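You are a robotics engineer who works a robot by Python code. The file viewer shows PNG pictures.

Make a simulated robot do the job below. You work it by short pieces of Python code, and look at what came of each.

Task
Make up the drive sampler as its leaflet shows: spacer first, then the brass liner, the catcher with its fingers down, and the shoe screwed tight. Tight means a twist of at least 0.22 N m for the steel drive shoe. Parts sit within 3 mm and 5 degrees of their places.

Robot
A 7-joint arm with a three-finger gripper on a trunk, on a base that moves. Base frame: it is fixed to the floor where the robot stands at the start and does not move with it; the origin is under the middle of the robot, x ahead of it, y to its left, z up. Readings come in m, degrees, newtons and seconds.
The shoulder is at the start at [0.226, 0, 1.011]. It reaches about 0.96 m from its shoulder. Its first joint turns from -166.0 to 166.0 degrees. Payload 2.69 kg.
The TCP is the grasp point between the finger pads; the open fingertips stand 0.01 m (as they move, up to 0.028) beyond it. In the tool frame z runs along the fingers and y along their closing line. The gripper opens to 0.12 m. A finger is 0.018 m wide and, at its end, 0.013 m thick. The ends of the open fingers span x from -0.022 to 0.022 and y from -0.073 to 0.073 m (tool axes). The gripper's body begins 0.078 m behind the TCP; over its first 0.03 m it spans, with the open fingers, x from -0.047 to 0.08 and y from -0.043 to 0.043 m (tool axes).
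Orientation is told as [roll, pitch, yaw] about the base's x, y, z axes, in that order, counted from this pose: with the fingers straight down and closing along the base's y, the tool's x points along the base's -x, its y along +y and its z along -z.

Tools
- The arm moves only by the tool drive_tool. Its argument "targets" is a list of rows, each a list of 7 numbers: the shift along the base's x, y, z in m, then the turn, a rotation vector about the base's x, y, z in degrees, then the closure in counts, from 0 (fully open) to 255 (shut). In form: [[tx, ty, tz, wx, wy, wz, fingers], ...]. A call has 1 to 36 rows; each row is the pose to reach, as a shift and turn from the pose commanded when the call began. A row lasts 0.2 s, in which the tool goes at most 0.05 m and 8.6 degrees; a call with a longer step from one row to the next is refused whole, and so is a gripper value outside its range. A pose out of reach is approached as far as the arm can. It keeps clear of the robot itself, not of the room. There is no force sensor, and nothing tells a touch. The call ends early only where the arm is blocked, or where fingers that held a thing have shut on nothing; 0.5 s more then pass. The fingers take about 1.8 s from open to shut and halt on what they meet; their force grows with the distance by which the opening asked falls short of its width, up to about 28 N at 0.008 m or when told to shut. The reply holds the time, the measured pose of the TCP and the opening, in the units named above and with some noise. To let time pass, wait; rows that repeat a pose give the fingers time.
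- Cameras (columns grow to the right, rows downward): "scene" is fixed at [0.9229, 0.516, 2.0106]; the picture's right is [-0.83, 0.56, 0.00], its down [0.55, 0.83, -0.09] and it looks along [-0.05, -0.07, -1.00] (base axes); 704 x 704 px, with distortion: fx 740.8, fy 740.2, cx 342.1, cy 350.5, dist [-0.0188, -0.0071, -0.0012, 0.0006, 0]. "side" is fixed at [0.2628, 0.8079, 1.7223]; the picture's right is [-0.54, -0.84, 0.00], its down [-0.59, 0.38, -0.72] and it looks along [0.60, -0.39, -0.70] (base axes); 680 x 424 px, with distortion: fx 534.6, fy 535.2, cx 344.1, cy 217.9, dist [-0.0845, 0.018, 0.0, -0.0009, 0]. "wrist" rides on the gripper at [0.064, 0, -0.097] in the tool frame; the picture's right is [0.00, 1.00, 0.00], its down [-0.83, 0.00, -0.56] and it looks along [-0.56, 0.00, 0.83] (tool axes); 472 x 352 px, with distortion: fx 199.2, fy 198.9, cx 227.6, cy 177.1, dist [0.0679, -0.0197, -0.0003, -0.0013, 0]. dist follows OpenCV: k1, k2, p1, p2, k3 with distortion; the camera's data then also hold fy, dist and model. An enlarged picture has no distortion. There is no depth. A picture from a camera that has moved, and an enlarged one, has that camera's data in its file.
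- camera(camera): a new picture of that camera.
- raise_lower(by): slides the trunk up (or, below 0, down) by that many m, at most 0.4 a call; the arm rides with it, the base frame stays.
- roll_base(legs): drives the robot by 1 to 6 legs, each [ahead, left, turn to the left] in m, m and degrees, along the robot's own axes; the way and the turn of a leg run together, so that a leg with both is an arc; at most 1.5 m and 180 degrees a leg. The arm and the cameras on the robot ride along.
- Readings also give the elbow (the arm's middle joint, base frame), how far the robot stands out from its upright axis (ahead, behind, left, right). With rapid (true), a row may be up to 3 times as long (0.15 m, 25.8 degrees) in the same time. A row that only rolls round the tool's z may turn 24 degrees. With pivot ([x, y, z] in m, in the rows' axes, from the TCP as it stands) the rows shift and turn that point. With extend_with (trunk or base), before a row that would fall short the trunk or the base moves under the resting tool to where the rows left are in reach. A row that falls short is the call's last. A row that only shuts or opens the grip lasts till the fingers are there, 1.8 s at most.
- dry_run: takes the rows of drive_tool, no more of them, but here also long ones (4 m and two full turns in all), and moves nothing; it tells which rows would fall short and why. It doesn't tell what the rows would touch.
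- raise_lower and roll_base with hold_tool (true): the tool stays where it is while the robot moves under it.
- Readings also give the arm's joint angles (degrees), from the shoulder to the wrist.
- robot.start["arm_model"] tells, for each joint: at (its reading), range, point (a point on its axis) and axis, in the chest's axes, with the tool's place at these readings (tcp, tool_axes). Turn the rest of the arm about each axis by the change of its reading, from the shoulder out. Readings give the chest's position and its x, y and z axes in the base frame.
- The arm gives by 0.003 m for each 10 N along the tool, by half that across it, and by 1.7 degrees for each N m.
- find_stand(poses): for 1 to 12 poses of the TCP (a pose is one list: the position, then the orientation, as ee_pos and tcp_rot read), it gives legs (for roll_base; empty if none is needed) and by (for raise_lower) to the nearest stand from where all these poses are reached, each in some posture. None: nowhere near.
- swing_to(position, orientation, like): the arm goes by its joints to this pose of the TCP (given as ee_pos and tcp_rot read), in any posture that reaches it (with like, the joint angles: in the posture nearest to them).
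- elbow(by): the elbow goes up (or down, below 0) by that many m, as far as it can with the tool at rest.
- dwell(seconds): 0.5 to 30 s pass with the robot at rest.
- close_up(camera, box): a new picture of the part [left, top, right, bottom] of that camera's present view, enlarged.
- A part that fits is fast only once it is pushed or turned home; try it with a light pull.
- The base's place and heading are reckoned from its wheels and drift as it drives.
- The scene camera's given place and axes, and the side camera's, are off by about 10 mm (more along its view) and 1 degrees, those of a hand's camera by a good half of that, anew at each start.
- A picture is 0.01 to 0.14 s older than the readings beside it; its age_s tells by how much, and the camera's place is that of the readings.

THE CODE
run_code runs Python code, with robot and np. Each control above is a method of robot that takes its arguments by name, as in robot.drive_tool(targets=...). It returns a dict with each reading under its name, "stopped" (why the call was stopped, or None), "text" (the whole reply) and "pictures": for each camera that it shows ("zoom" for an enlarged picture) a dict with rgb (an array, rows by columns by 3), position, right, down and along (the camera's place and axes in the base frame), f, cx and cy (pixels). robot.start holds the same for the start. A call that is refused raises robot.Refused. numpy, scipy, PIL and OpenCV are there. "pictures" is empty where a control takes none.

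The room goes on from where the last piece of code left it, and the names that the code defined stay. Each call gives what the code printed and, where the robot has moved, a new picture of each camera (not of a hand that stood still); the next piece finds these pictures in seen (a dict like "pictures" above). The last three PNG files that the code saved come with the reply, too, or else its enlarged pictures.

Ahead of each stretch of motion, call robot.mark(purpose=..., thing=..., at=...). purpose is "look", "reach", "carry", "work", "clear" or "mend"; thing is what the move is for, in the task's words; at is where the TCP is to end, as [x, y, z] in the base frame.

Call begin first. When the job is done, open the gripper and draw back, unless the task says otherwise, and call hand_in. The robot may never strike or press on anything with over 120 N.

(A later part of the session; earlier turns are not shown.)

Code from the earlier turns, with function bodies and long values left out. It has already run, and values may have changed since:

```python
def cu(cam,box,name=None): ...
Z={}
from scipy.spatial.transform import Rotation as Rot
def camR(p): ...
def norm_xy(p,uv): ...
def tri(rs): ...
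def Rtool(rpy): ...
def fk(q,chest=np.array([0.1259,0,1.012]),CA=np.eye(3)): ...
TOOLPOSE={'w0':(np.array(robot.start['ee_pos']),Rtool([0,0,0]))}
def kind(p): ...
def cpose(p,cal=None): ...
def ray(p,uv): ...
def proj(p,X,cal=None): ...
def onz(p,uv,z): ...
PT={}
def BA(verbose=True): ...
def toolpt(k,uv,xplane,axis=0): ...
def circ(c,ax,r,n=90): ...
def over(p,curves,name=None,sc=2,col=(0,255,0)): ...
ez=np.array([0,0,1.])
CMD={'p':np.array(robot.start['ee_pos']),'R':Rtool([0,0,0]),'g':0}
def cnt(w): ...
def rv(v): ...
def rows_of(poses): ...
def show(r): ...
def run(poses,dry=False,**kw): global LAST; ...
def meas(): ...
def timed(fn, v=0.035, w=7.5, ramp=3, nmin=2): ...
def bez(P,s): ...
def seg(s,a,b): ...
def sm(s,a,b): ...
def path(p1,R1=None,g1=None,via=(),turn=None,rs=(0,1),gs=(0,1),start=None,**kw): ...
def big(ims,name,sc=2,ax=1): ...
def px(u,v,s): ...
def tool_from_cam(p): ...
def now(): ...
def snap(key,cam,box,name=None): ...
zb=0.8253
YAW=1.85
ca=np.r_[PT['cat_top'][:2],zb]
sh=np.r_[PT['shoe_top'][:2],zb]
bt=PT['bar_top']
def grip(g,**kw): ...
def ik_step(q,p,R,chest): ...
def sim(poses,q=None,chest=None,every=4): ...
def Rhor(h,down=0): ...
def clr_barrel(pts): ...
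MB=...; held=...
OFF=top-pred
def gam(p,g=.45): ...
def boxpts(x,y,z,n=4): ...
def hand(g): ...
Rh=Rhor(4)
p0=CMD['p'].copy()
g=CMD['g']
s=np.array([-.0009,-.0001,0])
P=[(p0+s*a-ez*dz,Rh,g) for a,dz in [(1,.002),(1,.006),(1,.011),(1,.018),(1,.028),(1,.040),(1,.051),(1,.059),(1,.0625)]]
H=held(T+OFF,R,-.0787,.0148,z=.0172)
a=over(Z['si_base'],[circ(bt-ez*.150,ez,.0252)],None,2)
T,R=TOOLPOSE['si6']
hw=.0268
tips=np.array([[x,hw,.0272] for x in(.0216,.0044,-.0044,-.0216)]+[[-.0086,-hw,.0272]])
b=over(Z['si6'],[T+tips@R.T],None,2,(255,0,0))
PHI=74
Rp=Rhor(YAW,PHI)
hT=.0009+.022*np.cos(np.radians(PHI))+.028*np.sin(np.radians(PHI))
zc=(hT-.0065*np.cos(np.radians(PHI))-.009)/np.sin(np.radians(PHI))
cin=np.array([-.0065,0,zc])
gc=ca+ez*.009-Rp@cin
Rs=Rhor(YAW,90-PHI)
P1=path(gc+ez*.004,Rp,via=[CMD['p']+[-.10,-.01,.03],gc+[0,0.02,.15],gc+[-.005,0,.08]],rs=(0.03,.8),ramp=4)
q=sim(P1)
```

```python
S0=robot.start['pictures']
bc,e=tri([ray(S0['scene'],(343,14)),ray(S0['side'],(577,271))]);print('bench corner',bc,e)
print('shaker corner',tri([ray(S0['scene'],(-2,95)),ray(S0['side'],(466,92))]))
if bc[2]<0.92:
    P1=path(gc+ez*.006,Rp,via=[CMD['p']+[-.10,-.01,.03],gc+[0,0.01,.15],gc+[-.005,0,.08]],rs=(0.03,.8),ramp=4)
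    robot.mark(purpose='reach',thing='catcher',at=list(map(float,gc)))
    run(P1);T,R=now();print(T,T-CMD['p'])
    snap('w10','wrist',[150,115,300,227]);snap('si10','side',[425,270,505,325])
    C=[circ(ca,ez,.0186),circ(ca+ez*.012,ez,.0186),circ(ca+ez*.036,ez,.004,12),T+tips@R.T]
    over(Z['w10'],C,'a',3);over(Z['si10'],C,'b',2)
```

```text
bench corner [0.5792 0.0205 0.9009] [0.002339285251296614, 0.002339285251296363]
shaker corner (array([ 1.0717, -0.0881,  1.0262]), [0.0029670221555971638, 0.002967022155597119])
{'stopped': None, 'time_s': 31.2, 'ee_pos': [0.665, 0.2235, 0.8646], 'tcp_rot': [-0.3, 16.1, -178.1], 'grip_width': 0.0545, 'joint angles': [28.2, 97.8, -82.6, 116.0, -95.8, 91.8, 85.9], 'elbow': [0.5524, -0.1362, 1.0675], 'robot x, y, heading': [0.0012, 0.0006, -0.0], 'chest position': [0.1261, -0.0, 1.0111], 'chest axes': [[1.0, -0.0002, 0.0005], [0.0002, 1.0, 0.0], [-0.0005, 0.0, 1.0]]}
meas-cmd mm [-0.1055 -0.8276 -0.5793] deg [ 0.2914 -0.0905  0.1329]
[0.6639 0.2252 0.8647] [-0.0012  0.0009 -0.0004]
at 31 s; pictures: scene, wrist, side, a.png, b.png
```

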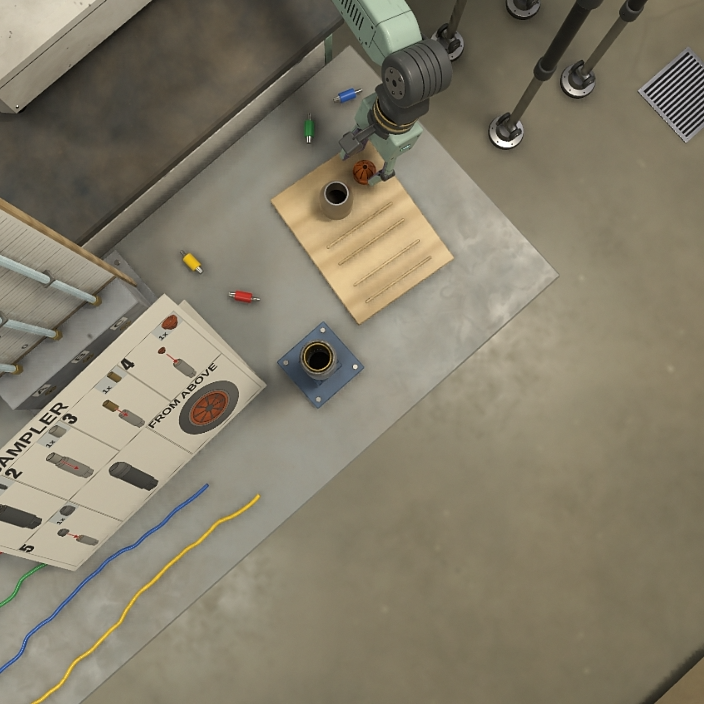

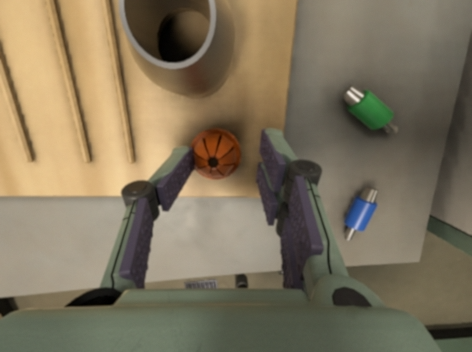

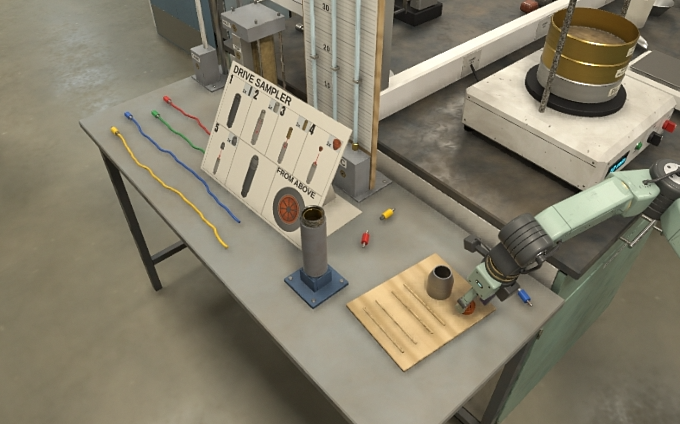

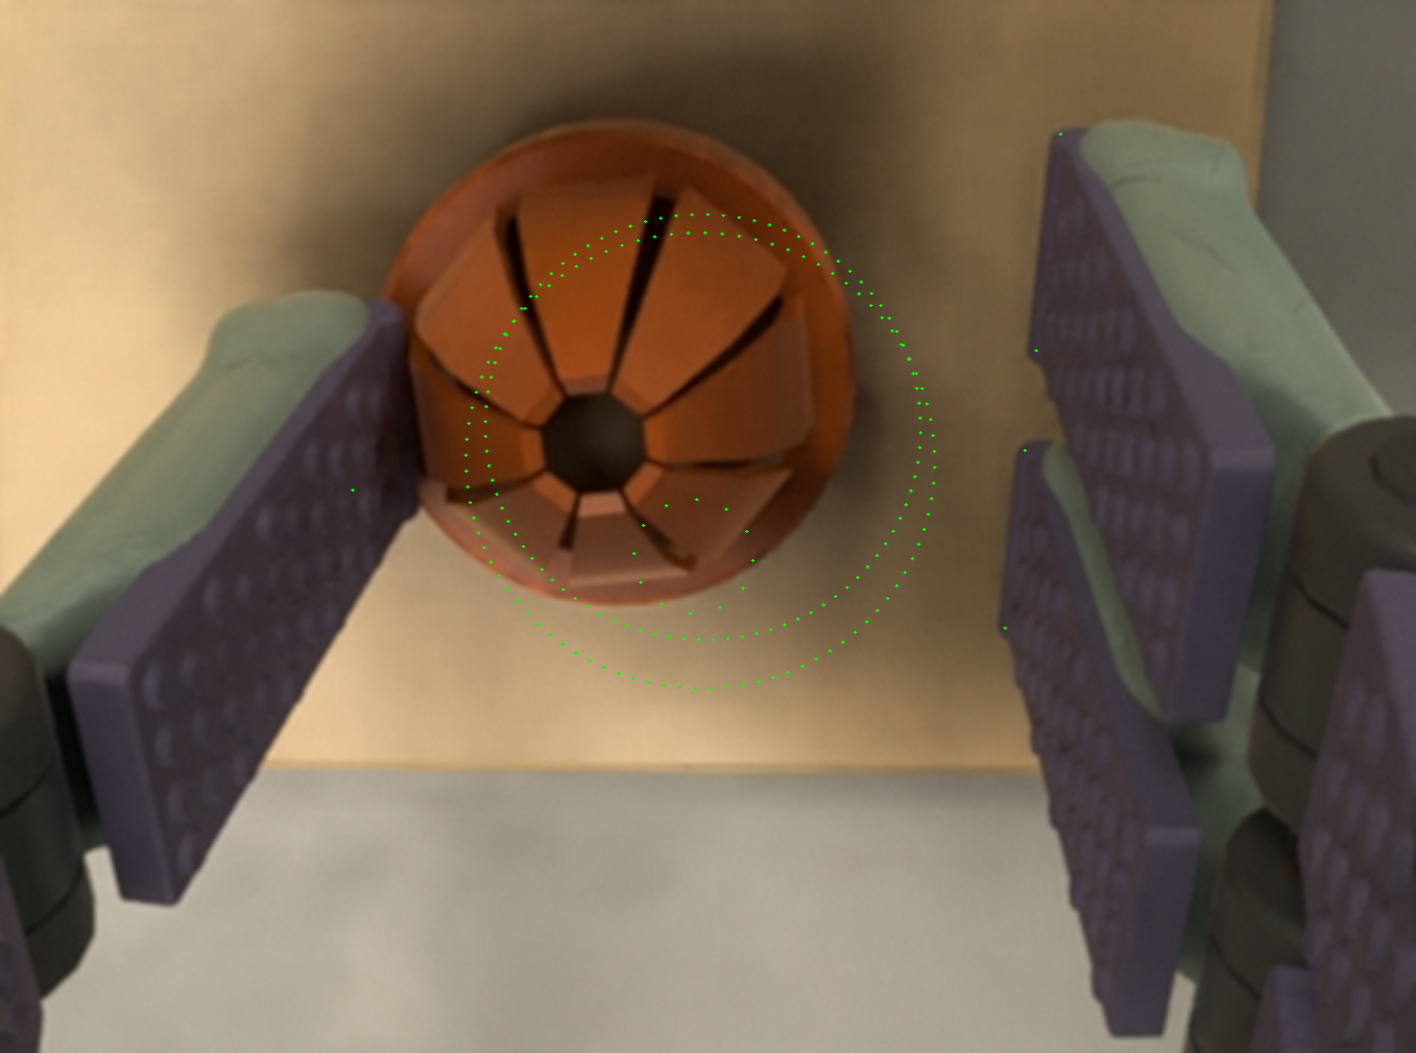

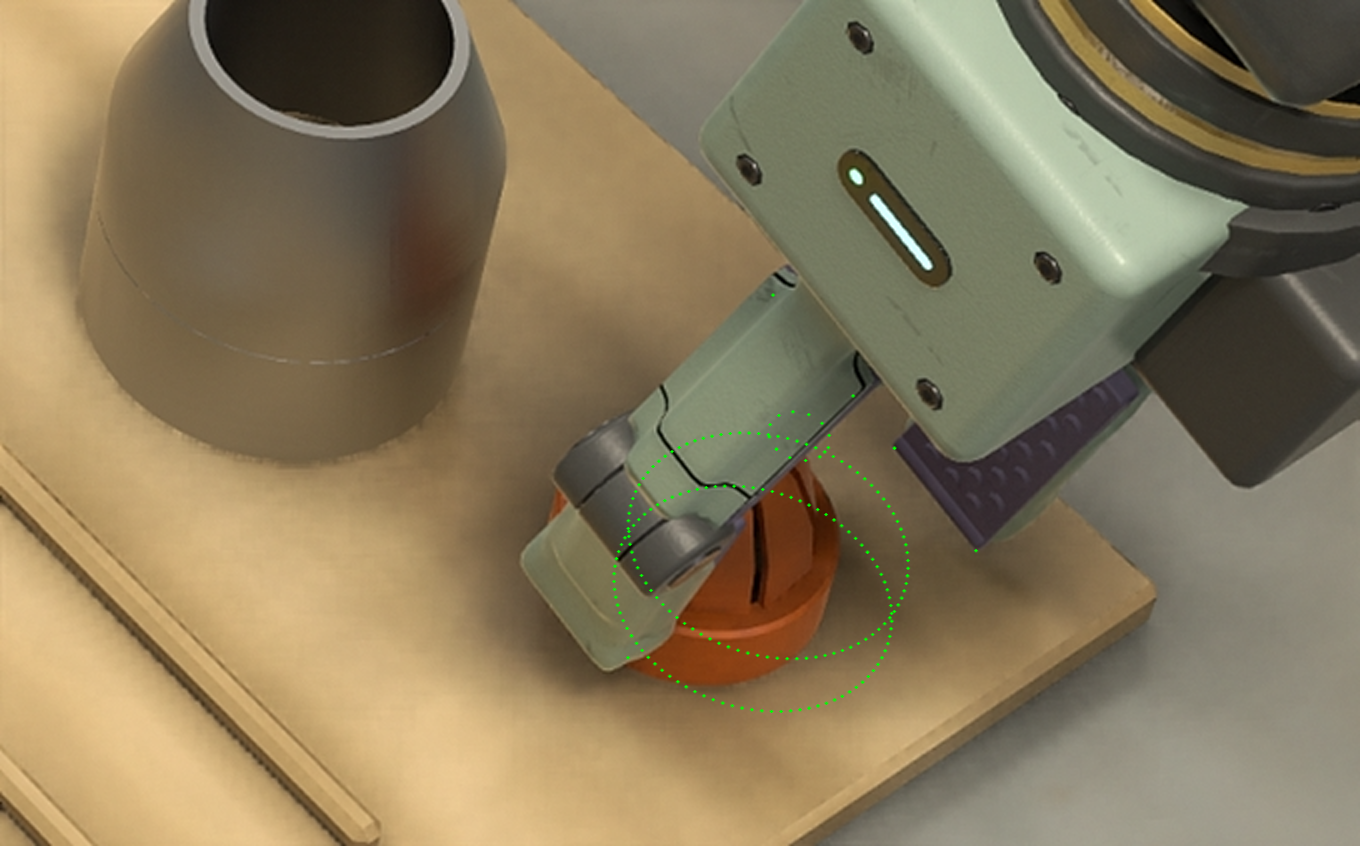

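```python
snap('sc10','scene',[310,130,410,230]);snap('w10b','wrist',[100,0,340,260])
c1=onz(Z['w10'],px(594,443,3),zb+.036);c2=onz(Z['w10'],px(616,367,3),zb+.012);print(c1,c2,ca)
ca2=np.r_[(c1[:2]+c2[:2])/2,zb]
C=[circ(ca2,ez,.0186),circ(ca2+ez*.012,ez,.0186),circ(ca2+ez*.036,ez,.004,12),circ(PT['shoe_top'],ez,.0186),circ(sh,ez,.027)]
over(Z['sc10'],C,'a',2);over(Z['w10b'],C,'b',3);over(Z['si10'],C,'c',2)
for p,R_,g in P1[-8:]: print(p-gc,Rot.from_matrix(R_@Rp.T).as_rotvec(degrees=True))
```

```text
[0.673  0.2312 0.8613] [0.6734 0.2312 0.8373] [0.6655 0.2243 0.8253]
[0.0349 0.0603 0.1362] [  1.0198 -19.9584   0.4976]
[0.0233 0.0434 0.1208] [  0.6494 -12.7087   0.3168]
[0.0122 0.0261 0.1006] [ 0.2789 -5.459   0.1361]
[0.0029 0.0103 0.0722] [ 0.014  -0.2743  0.0068]
[-0.0006  0.0029  0.0465] [-0.  0. -0.]
[-0.001   0.0005  0.0263] [-0.  0. -0.]
[-0.0004  0.      0.0128] [-0.  0. -0.]
[0.    0.    0.006] [-0.  0. -0.]
at 31 s; pictures: a.png, b.png, c.png
```

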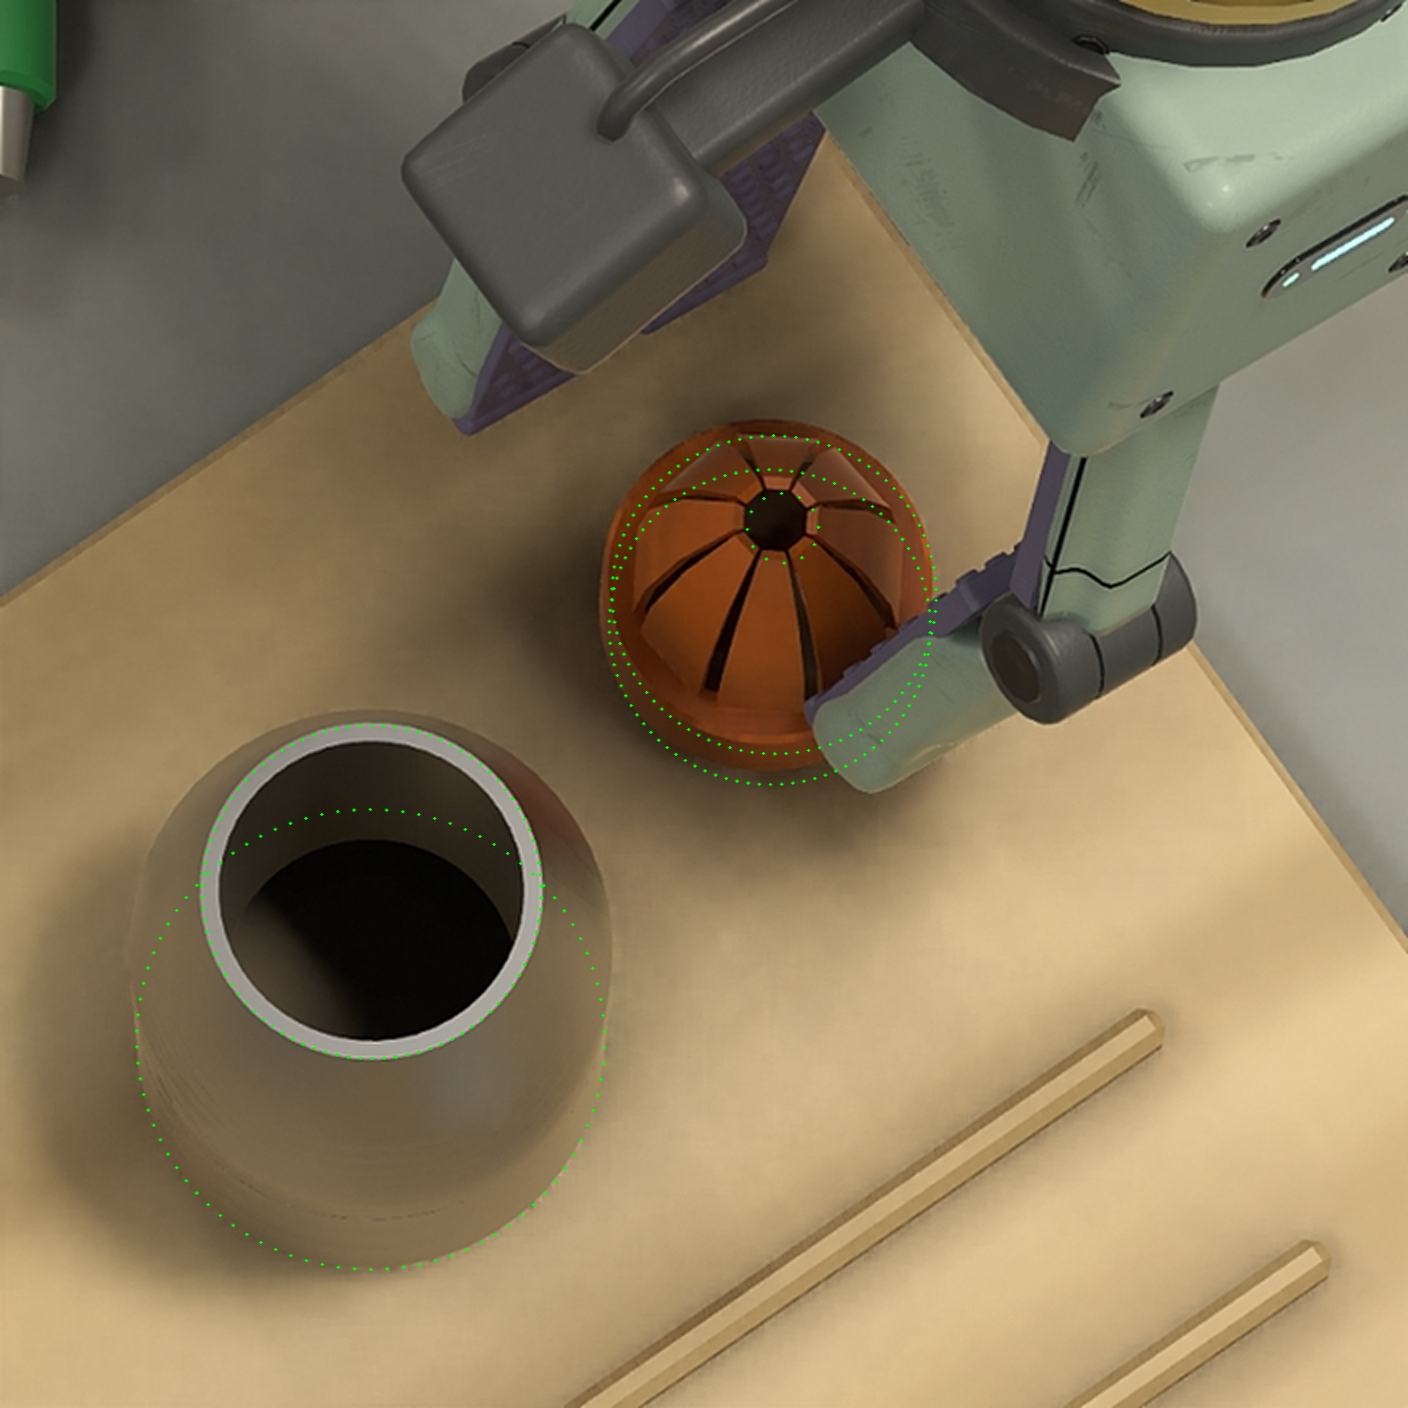

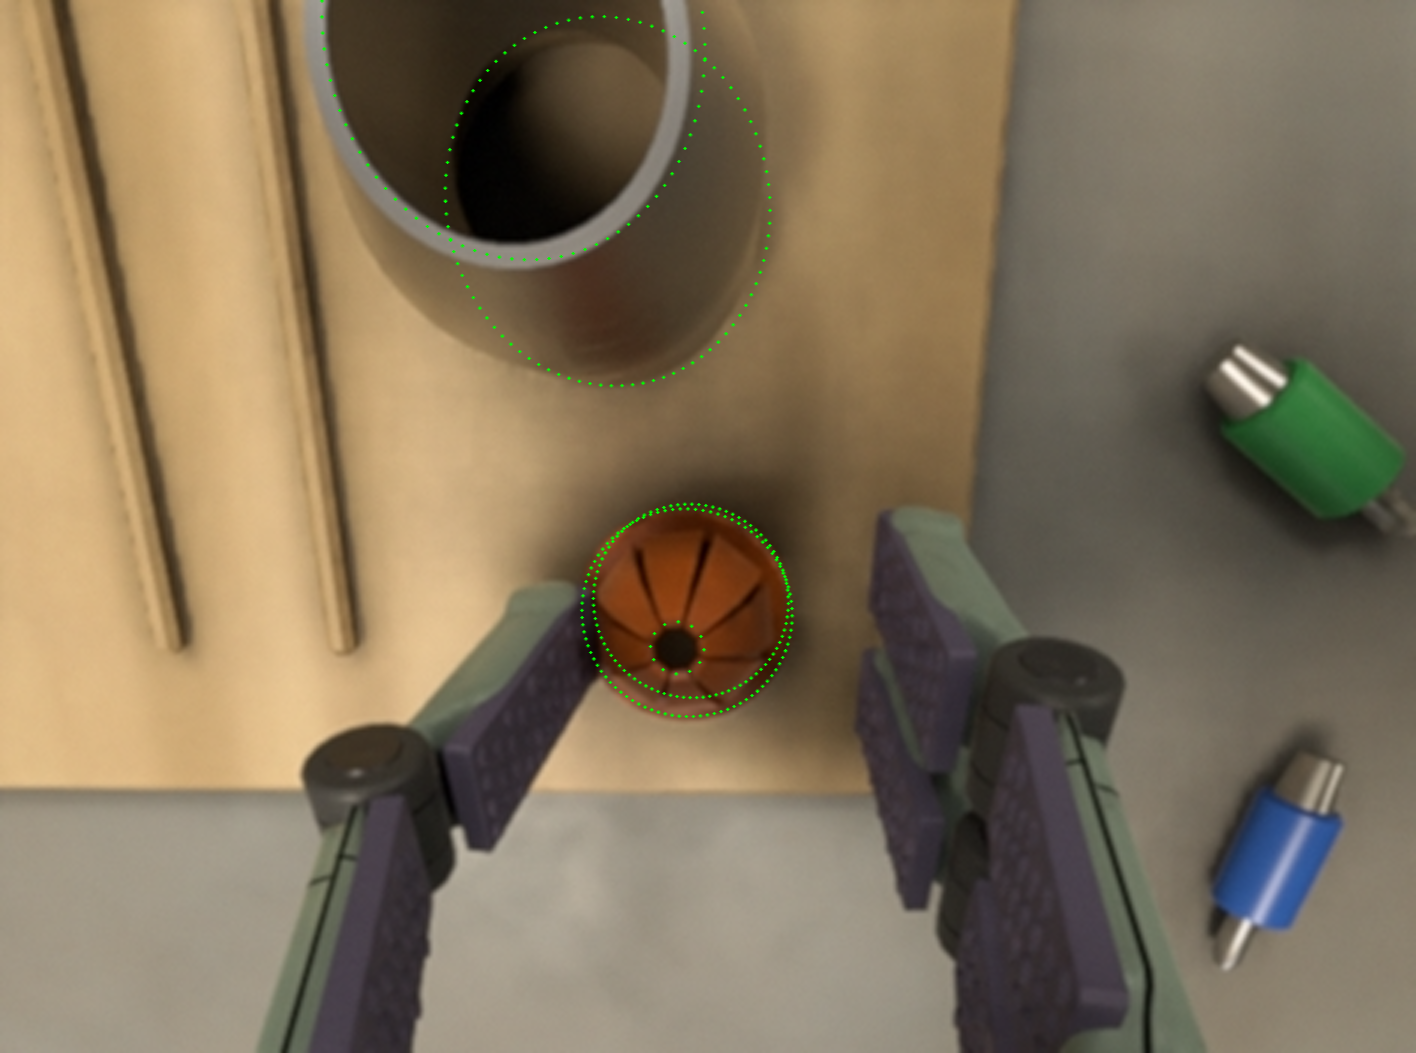

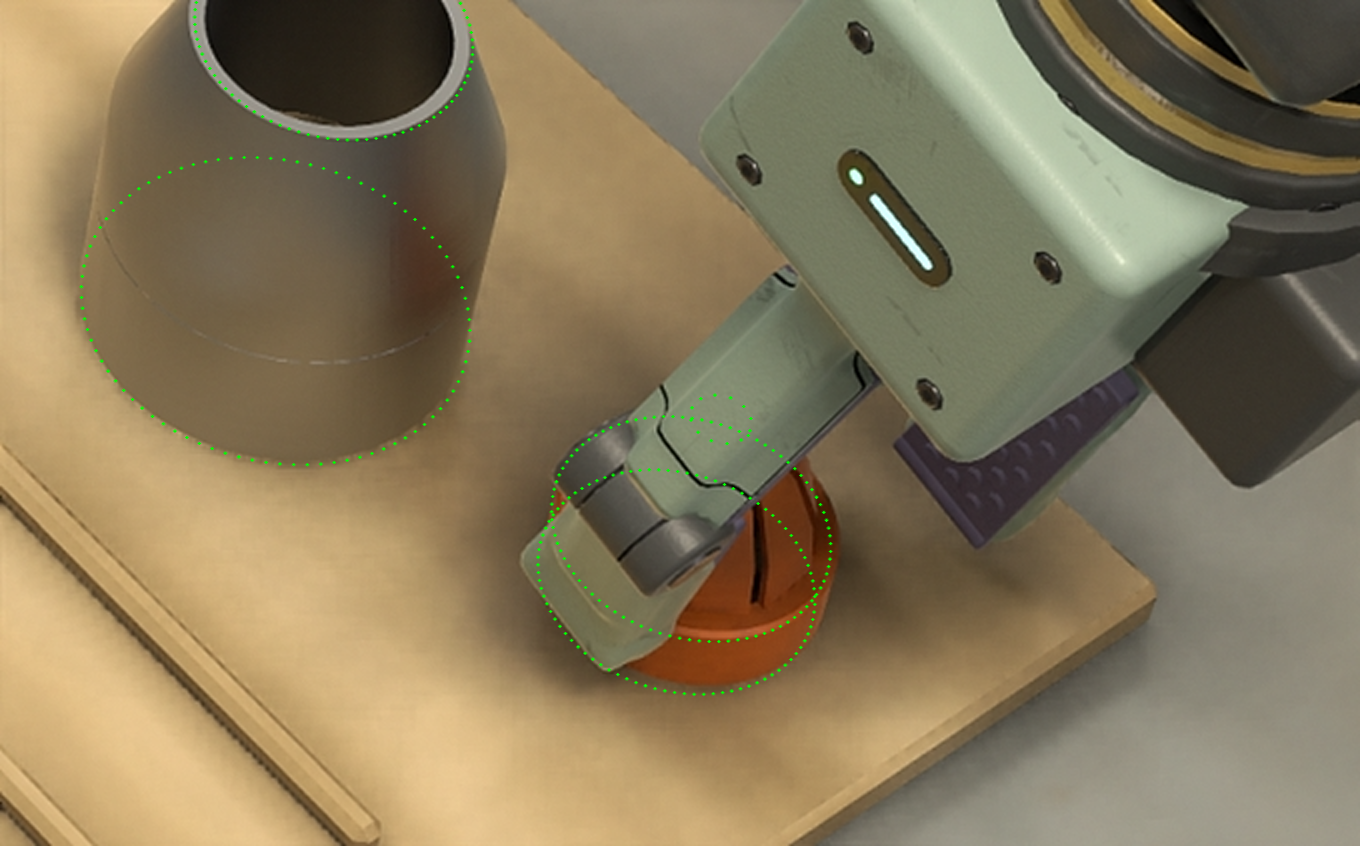

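```python
ca2=np.array([0.6729,0.2300,zb]);gc=ca2+ez*.009-Rp@cin
p0=CMD['p'].copy();g=CMD['g'];p1=gc+ez*.012
robot.mark(purpose='mend',thing='catcher',at=list(map(float,gc)))
run([(p0+[0,.0005,.003],Rp,g),(p0+[.001,.002,.006],Rp,g),((p0+ez*.006)*.3+p1*.7,Rp,g),(p1,Rp,g)])
T,R=now();print(T,T-CMD['p'])
snap('w11','wrist',[150,115,300,227]);snap('si11','side',[425,270,505,325]);snap('sc11','scene',[310,130,410,230])
C=[circ(ca2,ez,.0188),circ(ca2+ez*.012,ez,.0188),circ(ca2+ez*.036,ez,.004,12),T+tips@R.T]
over(Z['w11'],C,'a',3);over(Z['si11'],C,'b',2);over(Z['sc11'],C,'c',2);
```

```text
{'stopped': None, 'time_s': 32.4, 'ee_pos': [0.6722, 0.2292, 0.8702], 'tcp_rot': [-0.1, 16.1, -178.0], 'grip_width': 0.0541, 'joint angles': [27.0, 98.4, -82.4, 113.9, -95.3, 92.1, 85.1], 'elbow': [0.5578, -0.1257, 1.065], 'robot x, y, heading': [0.0012, 0.0007, -0.0], 'chest position': [0.1264, 0.0001, 1.0112], 'chest axes': [[1.0, 0.0, 0.0], [0.0, 1.0, 0.0], [0.0, 0.0, 1.0]]}
meas-cmd mm [-0.3281 -0.788  -0.9793] deg [ 0.0994 -0.0967  0.1776]
[0.6712 0.2291 0.87  ] [-0.0014 -0.0009 -0.0011]
at 32 s; pictures: scene, wrist, side, a.png, b.png, c.png
```

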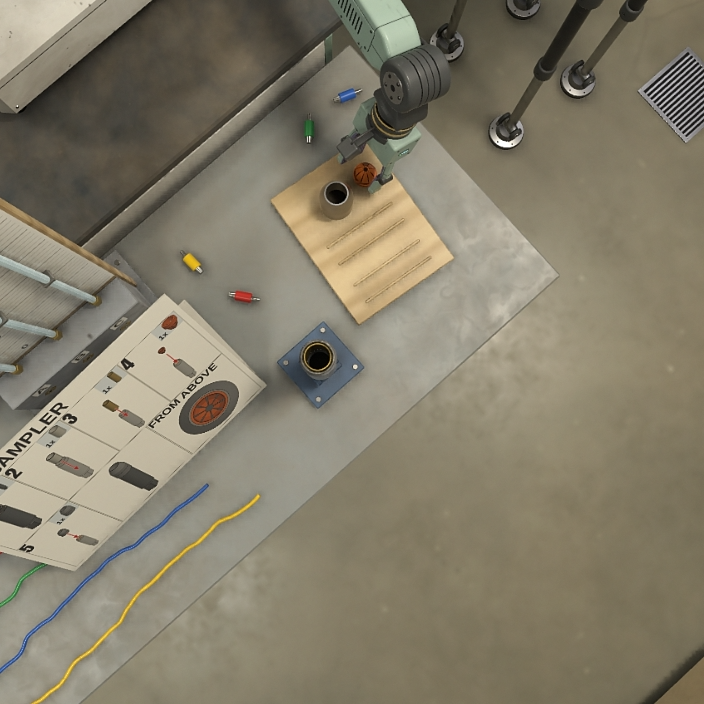

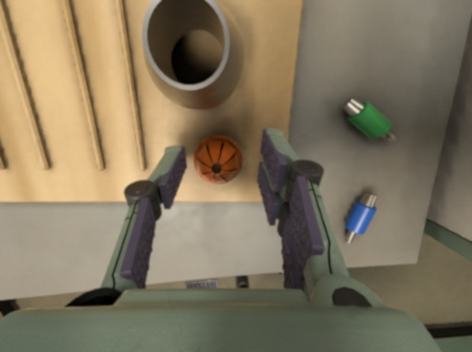

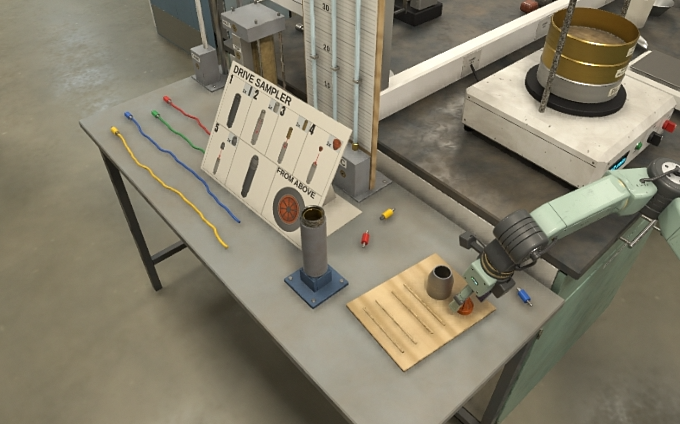

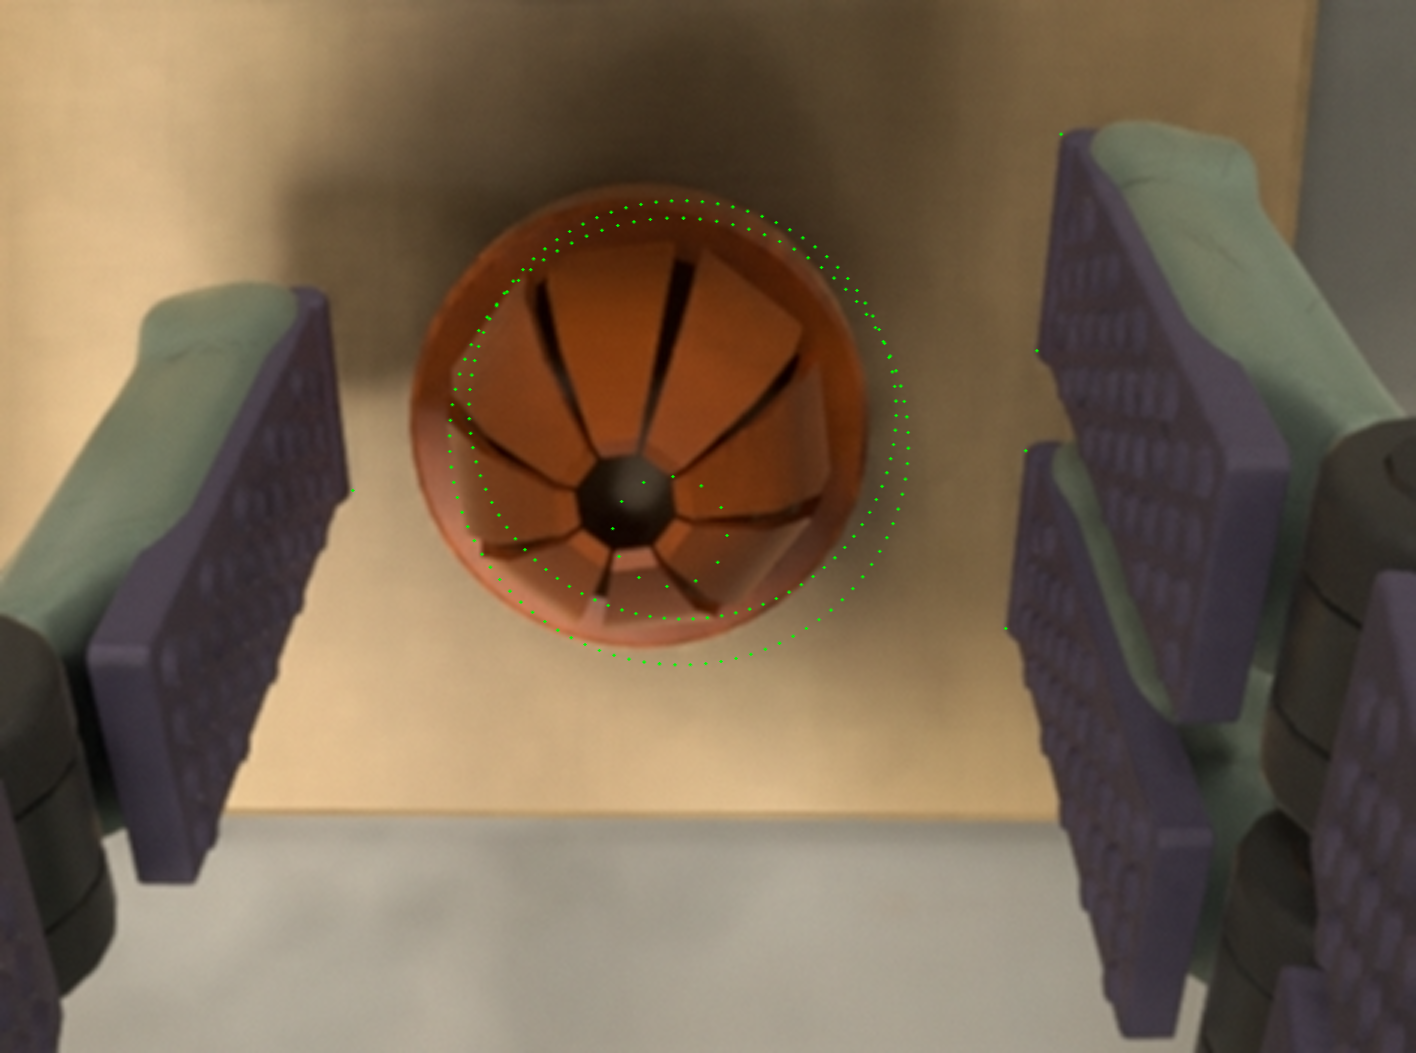

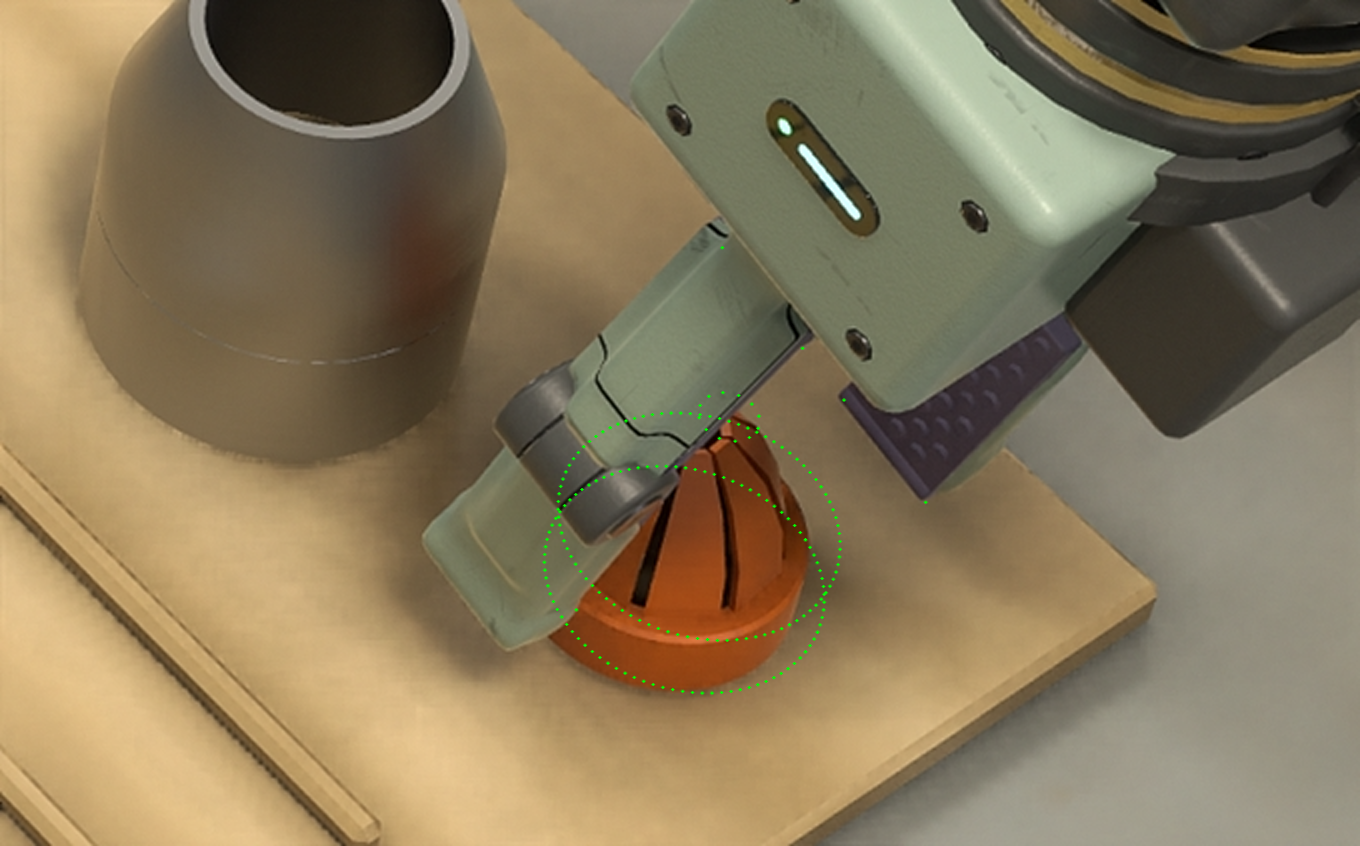

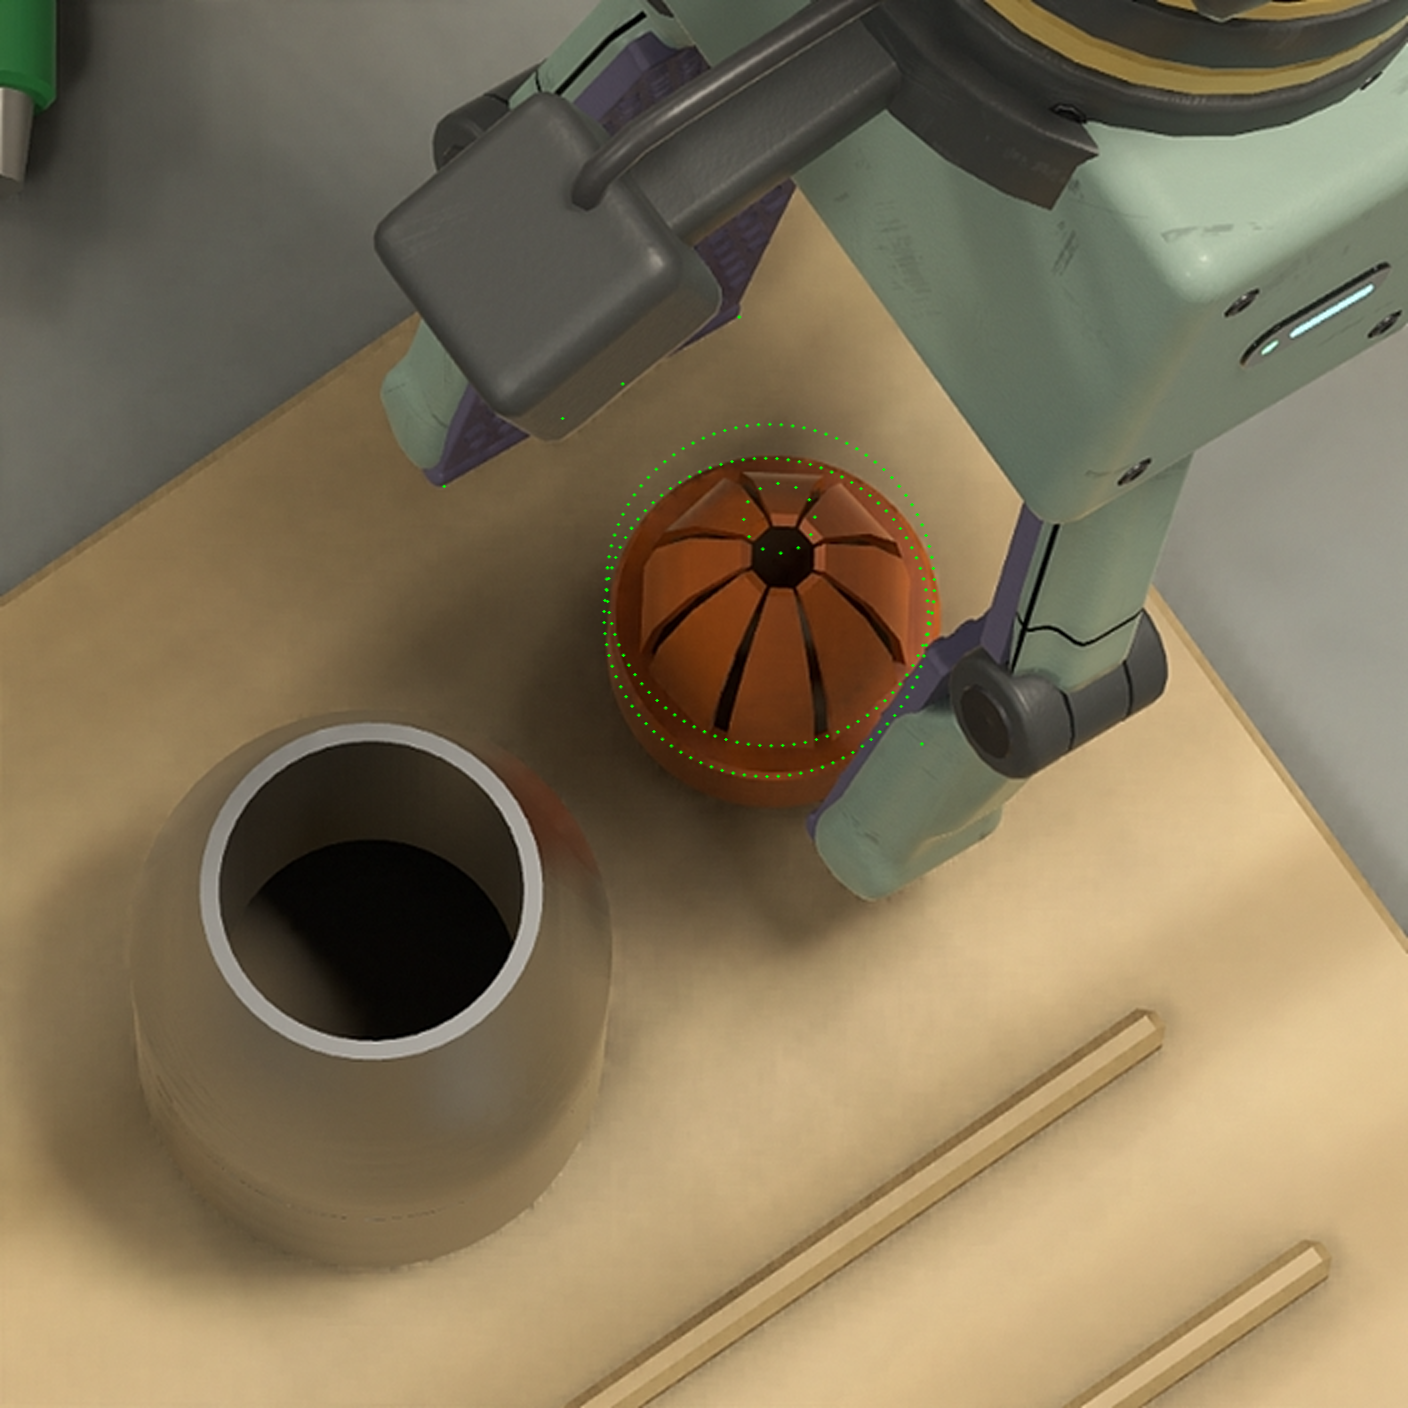

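```python
c1=onz(Z['w11'],px(626,501,3),zb+.036);c2=onz(Z['w11'],px(638,421,3),zb+.012);c3=onz(Z['sc11'],px(782,557,2),zb+.036);print(c1,c2,c3)
ca3=np.r_[c3[:2],zb];gc=ca3+ez*.009-Rp@cin+[.0006,.0006,.0012]
robot.mark(purpose='reach',thing='catcher',at=list(map(float,gc)))
p0=CMD['p'].copy();g=CMD['g']
run([(np.r_[(p0[:2]+2*gc[:2])/3,p0[2]-.001],Rp,g),(gc+ez*.007,Rp,g),(gc+ez*.003,Rp,g),(gc,Rp,g),(gc,Rp,cnt(.033))])
T,R=now();print(T,T-CMD['p'])
snap('w12','wrist',[150,115,300,227]);snap('si12','side',[425,270,505,325]);snap('sc12','scene',[310,130,410,230])
C=[circ(ca3,ez,.0188),circ(ca3+ez*.012,ez,.0188),circ(ca3+ez*.036,ez,.004,12)]
over(Z['w12'],C,'a',3);over(Z['si12'],C,'b',2);over(Z['sc12'],C,'c',2);
```

```text
[0.675  0.2331 0.8613] [0.6751 0.2334 0.8373] [0.6751 0.234  0.8613]
{'stopped': None, 'time_s': 34.7, 'ee_pos': [0.6728, 0.2344, 0.8613], 'tcp_rot': [0.3, 16.2, -177.9], 'grip_width': 0.0377, 'joint angles': [26.1, 97.9, -83.7, 113.3, -96.4, 91.6, 85.2], 'elbow': [0.5621, -0.1259, 1.0658], 'robot x, y, heading': [0.0012, 0.0007, -0.0], 'chest position': [0.1261, -0.0, 1.0113], 'chest axes': [[1.0, 0.0001, 0.0004], [-0.0001, 1.0, 0.0002], [-0.0004, -0.0002, 1.0]]}
meas-cmd mm [-2.4924 -0.1518  0.9207] deg [-0.2812 -0.2098  0.1668]
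[0.675  0.2336 0.8616] [-0.0003 -0.001   0.0013]
at 35 s; pictures: scene, wrist, side, a.png, b.png, c.png
```

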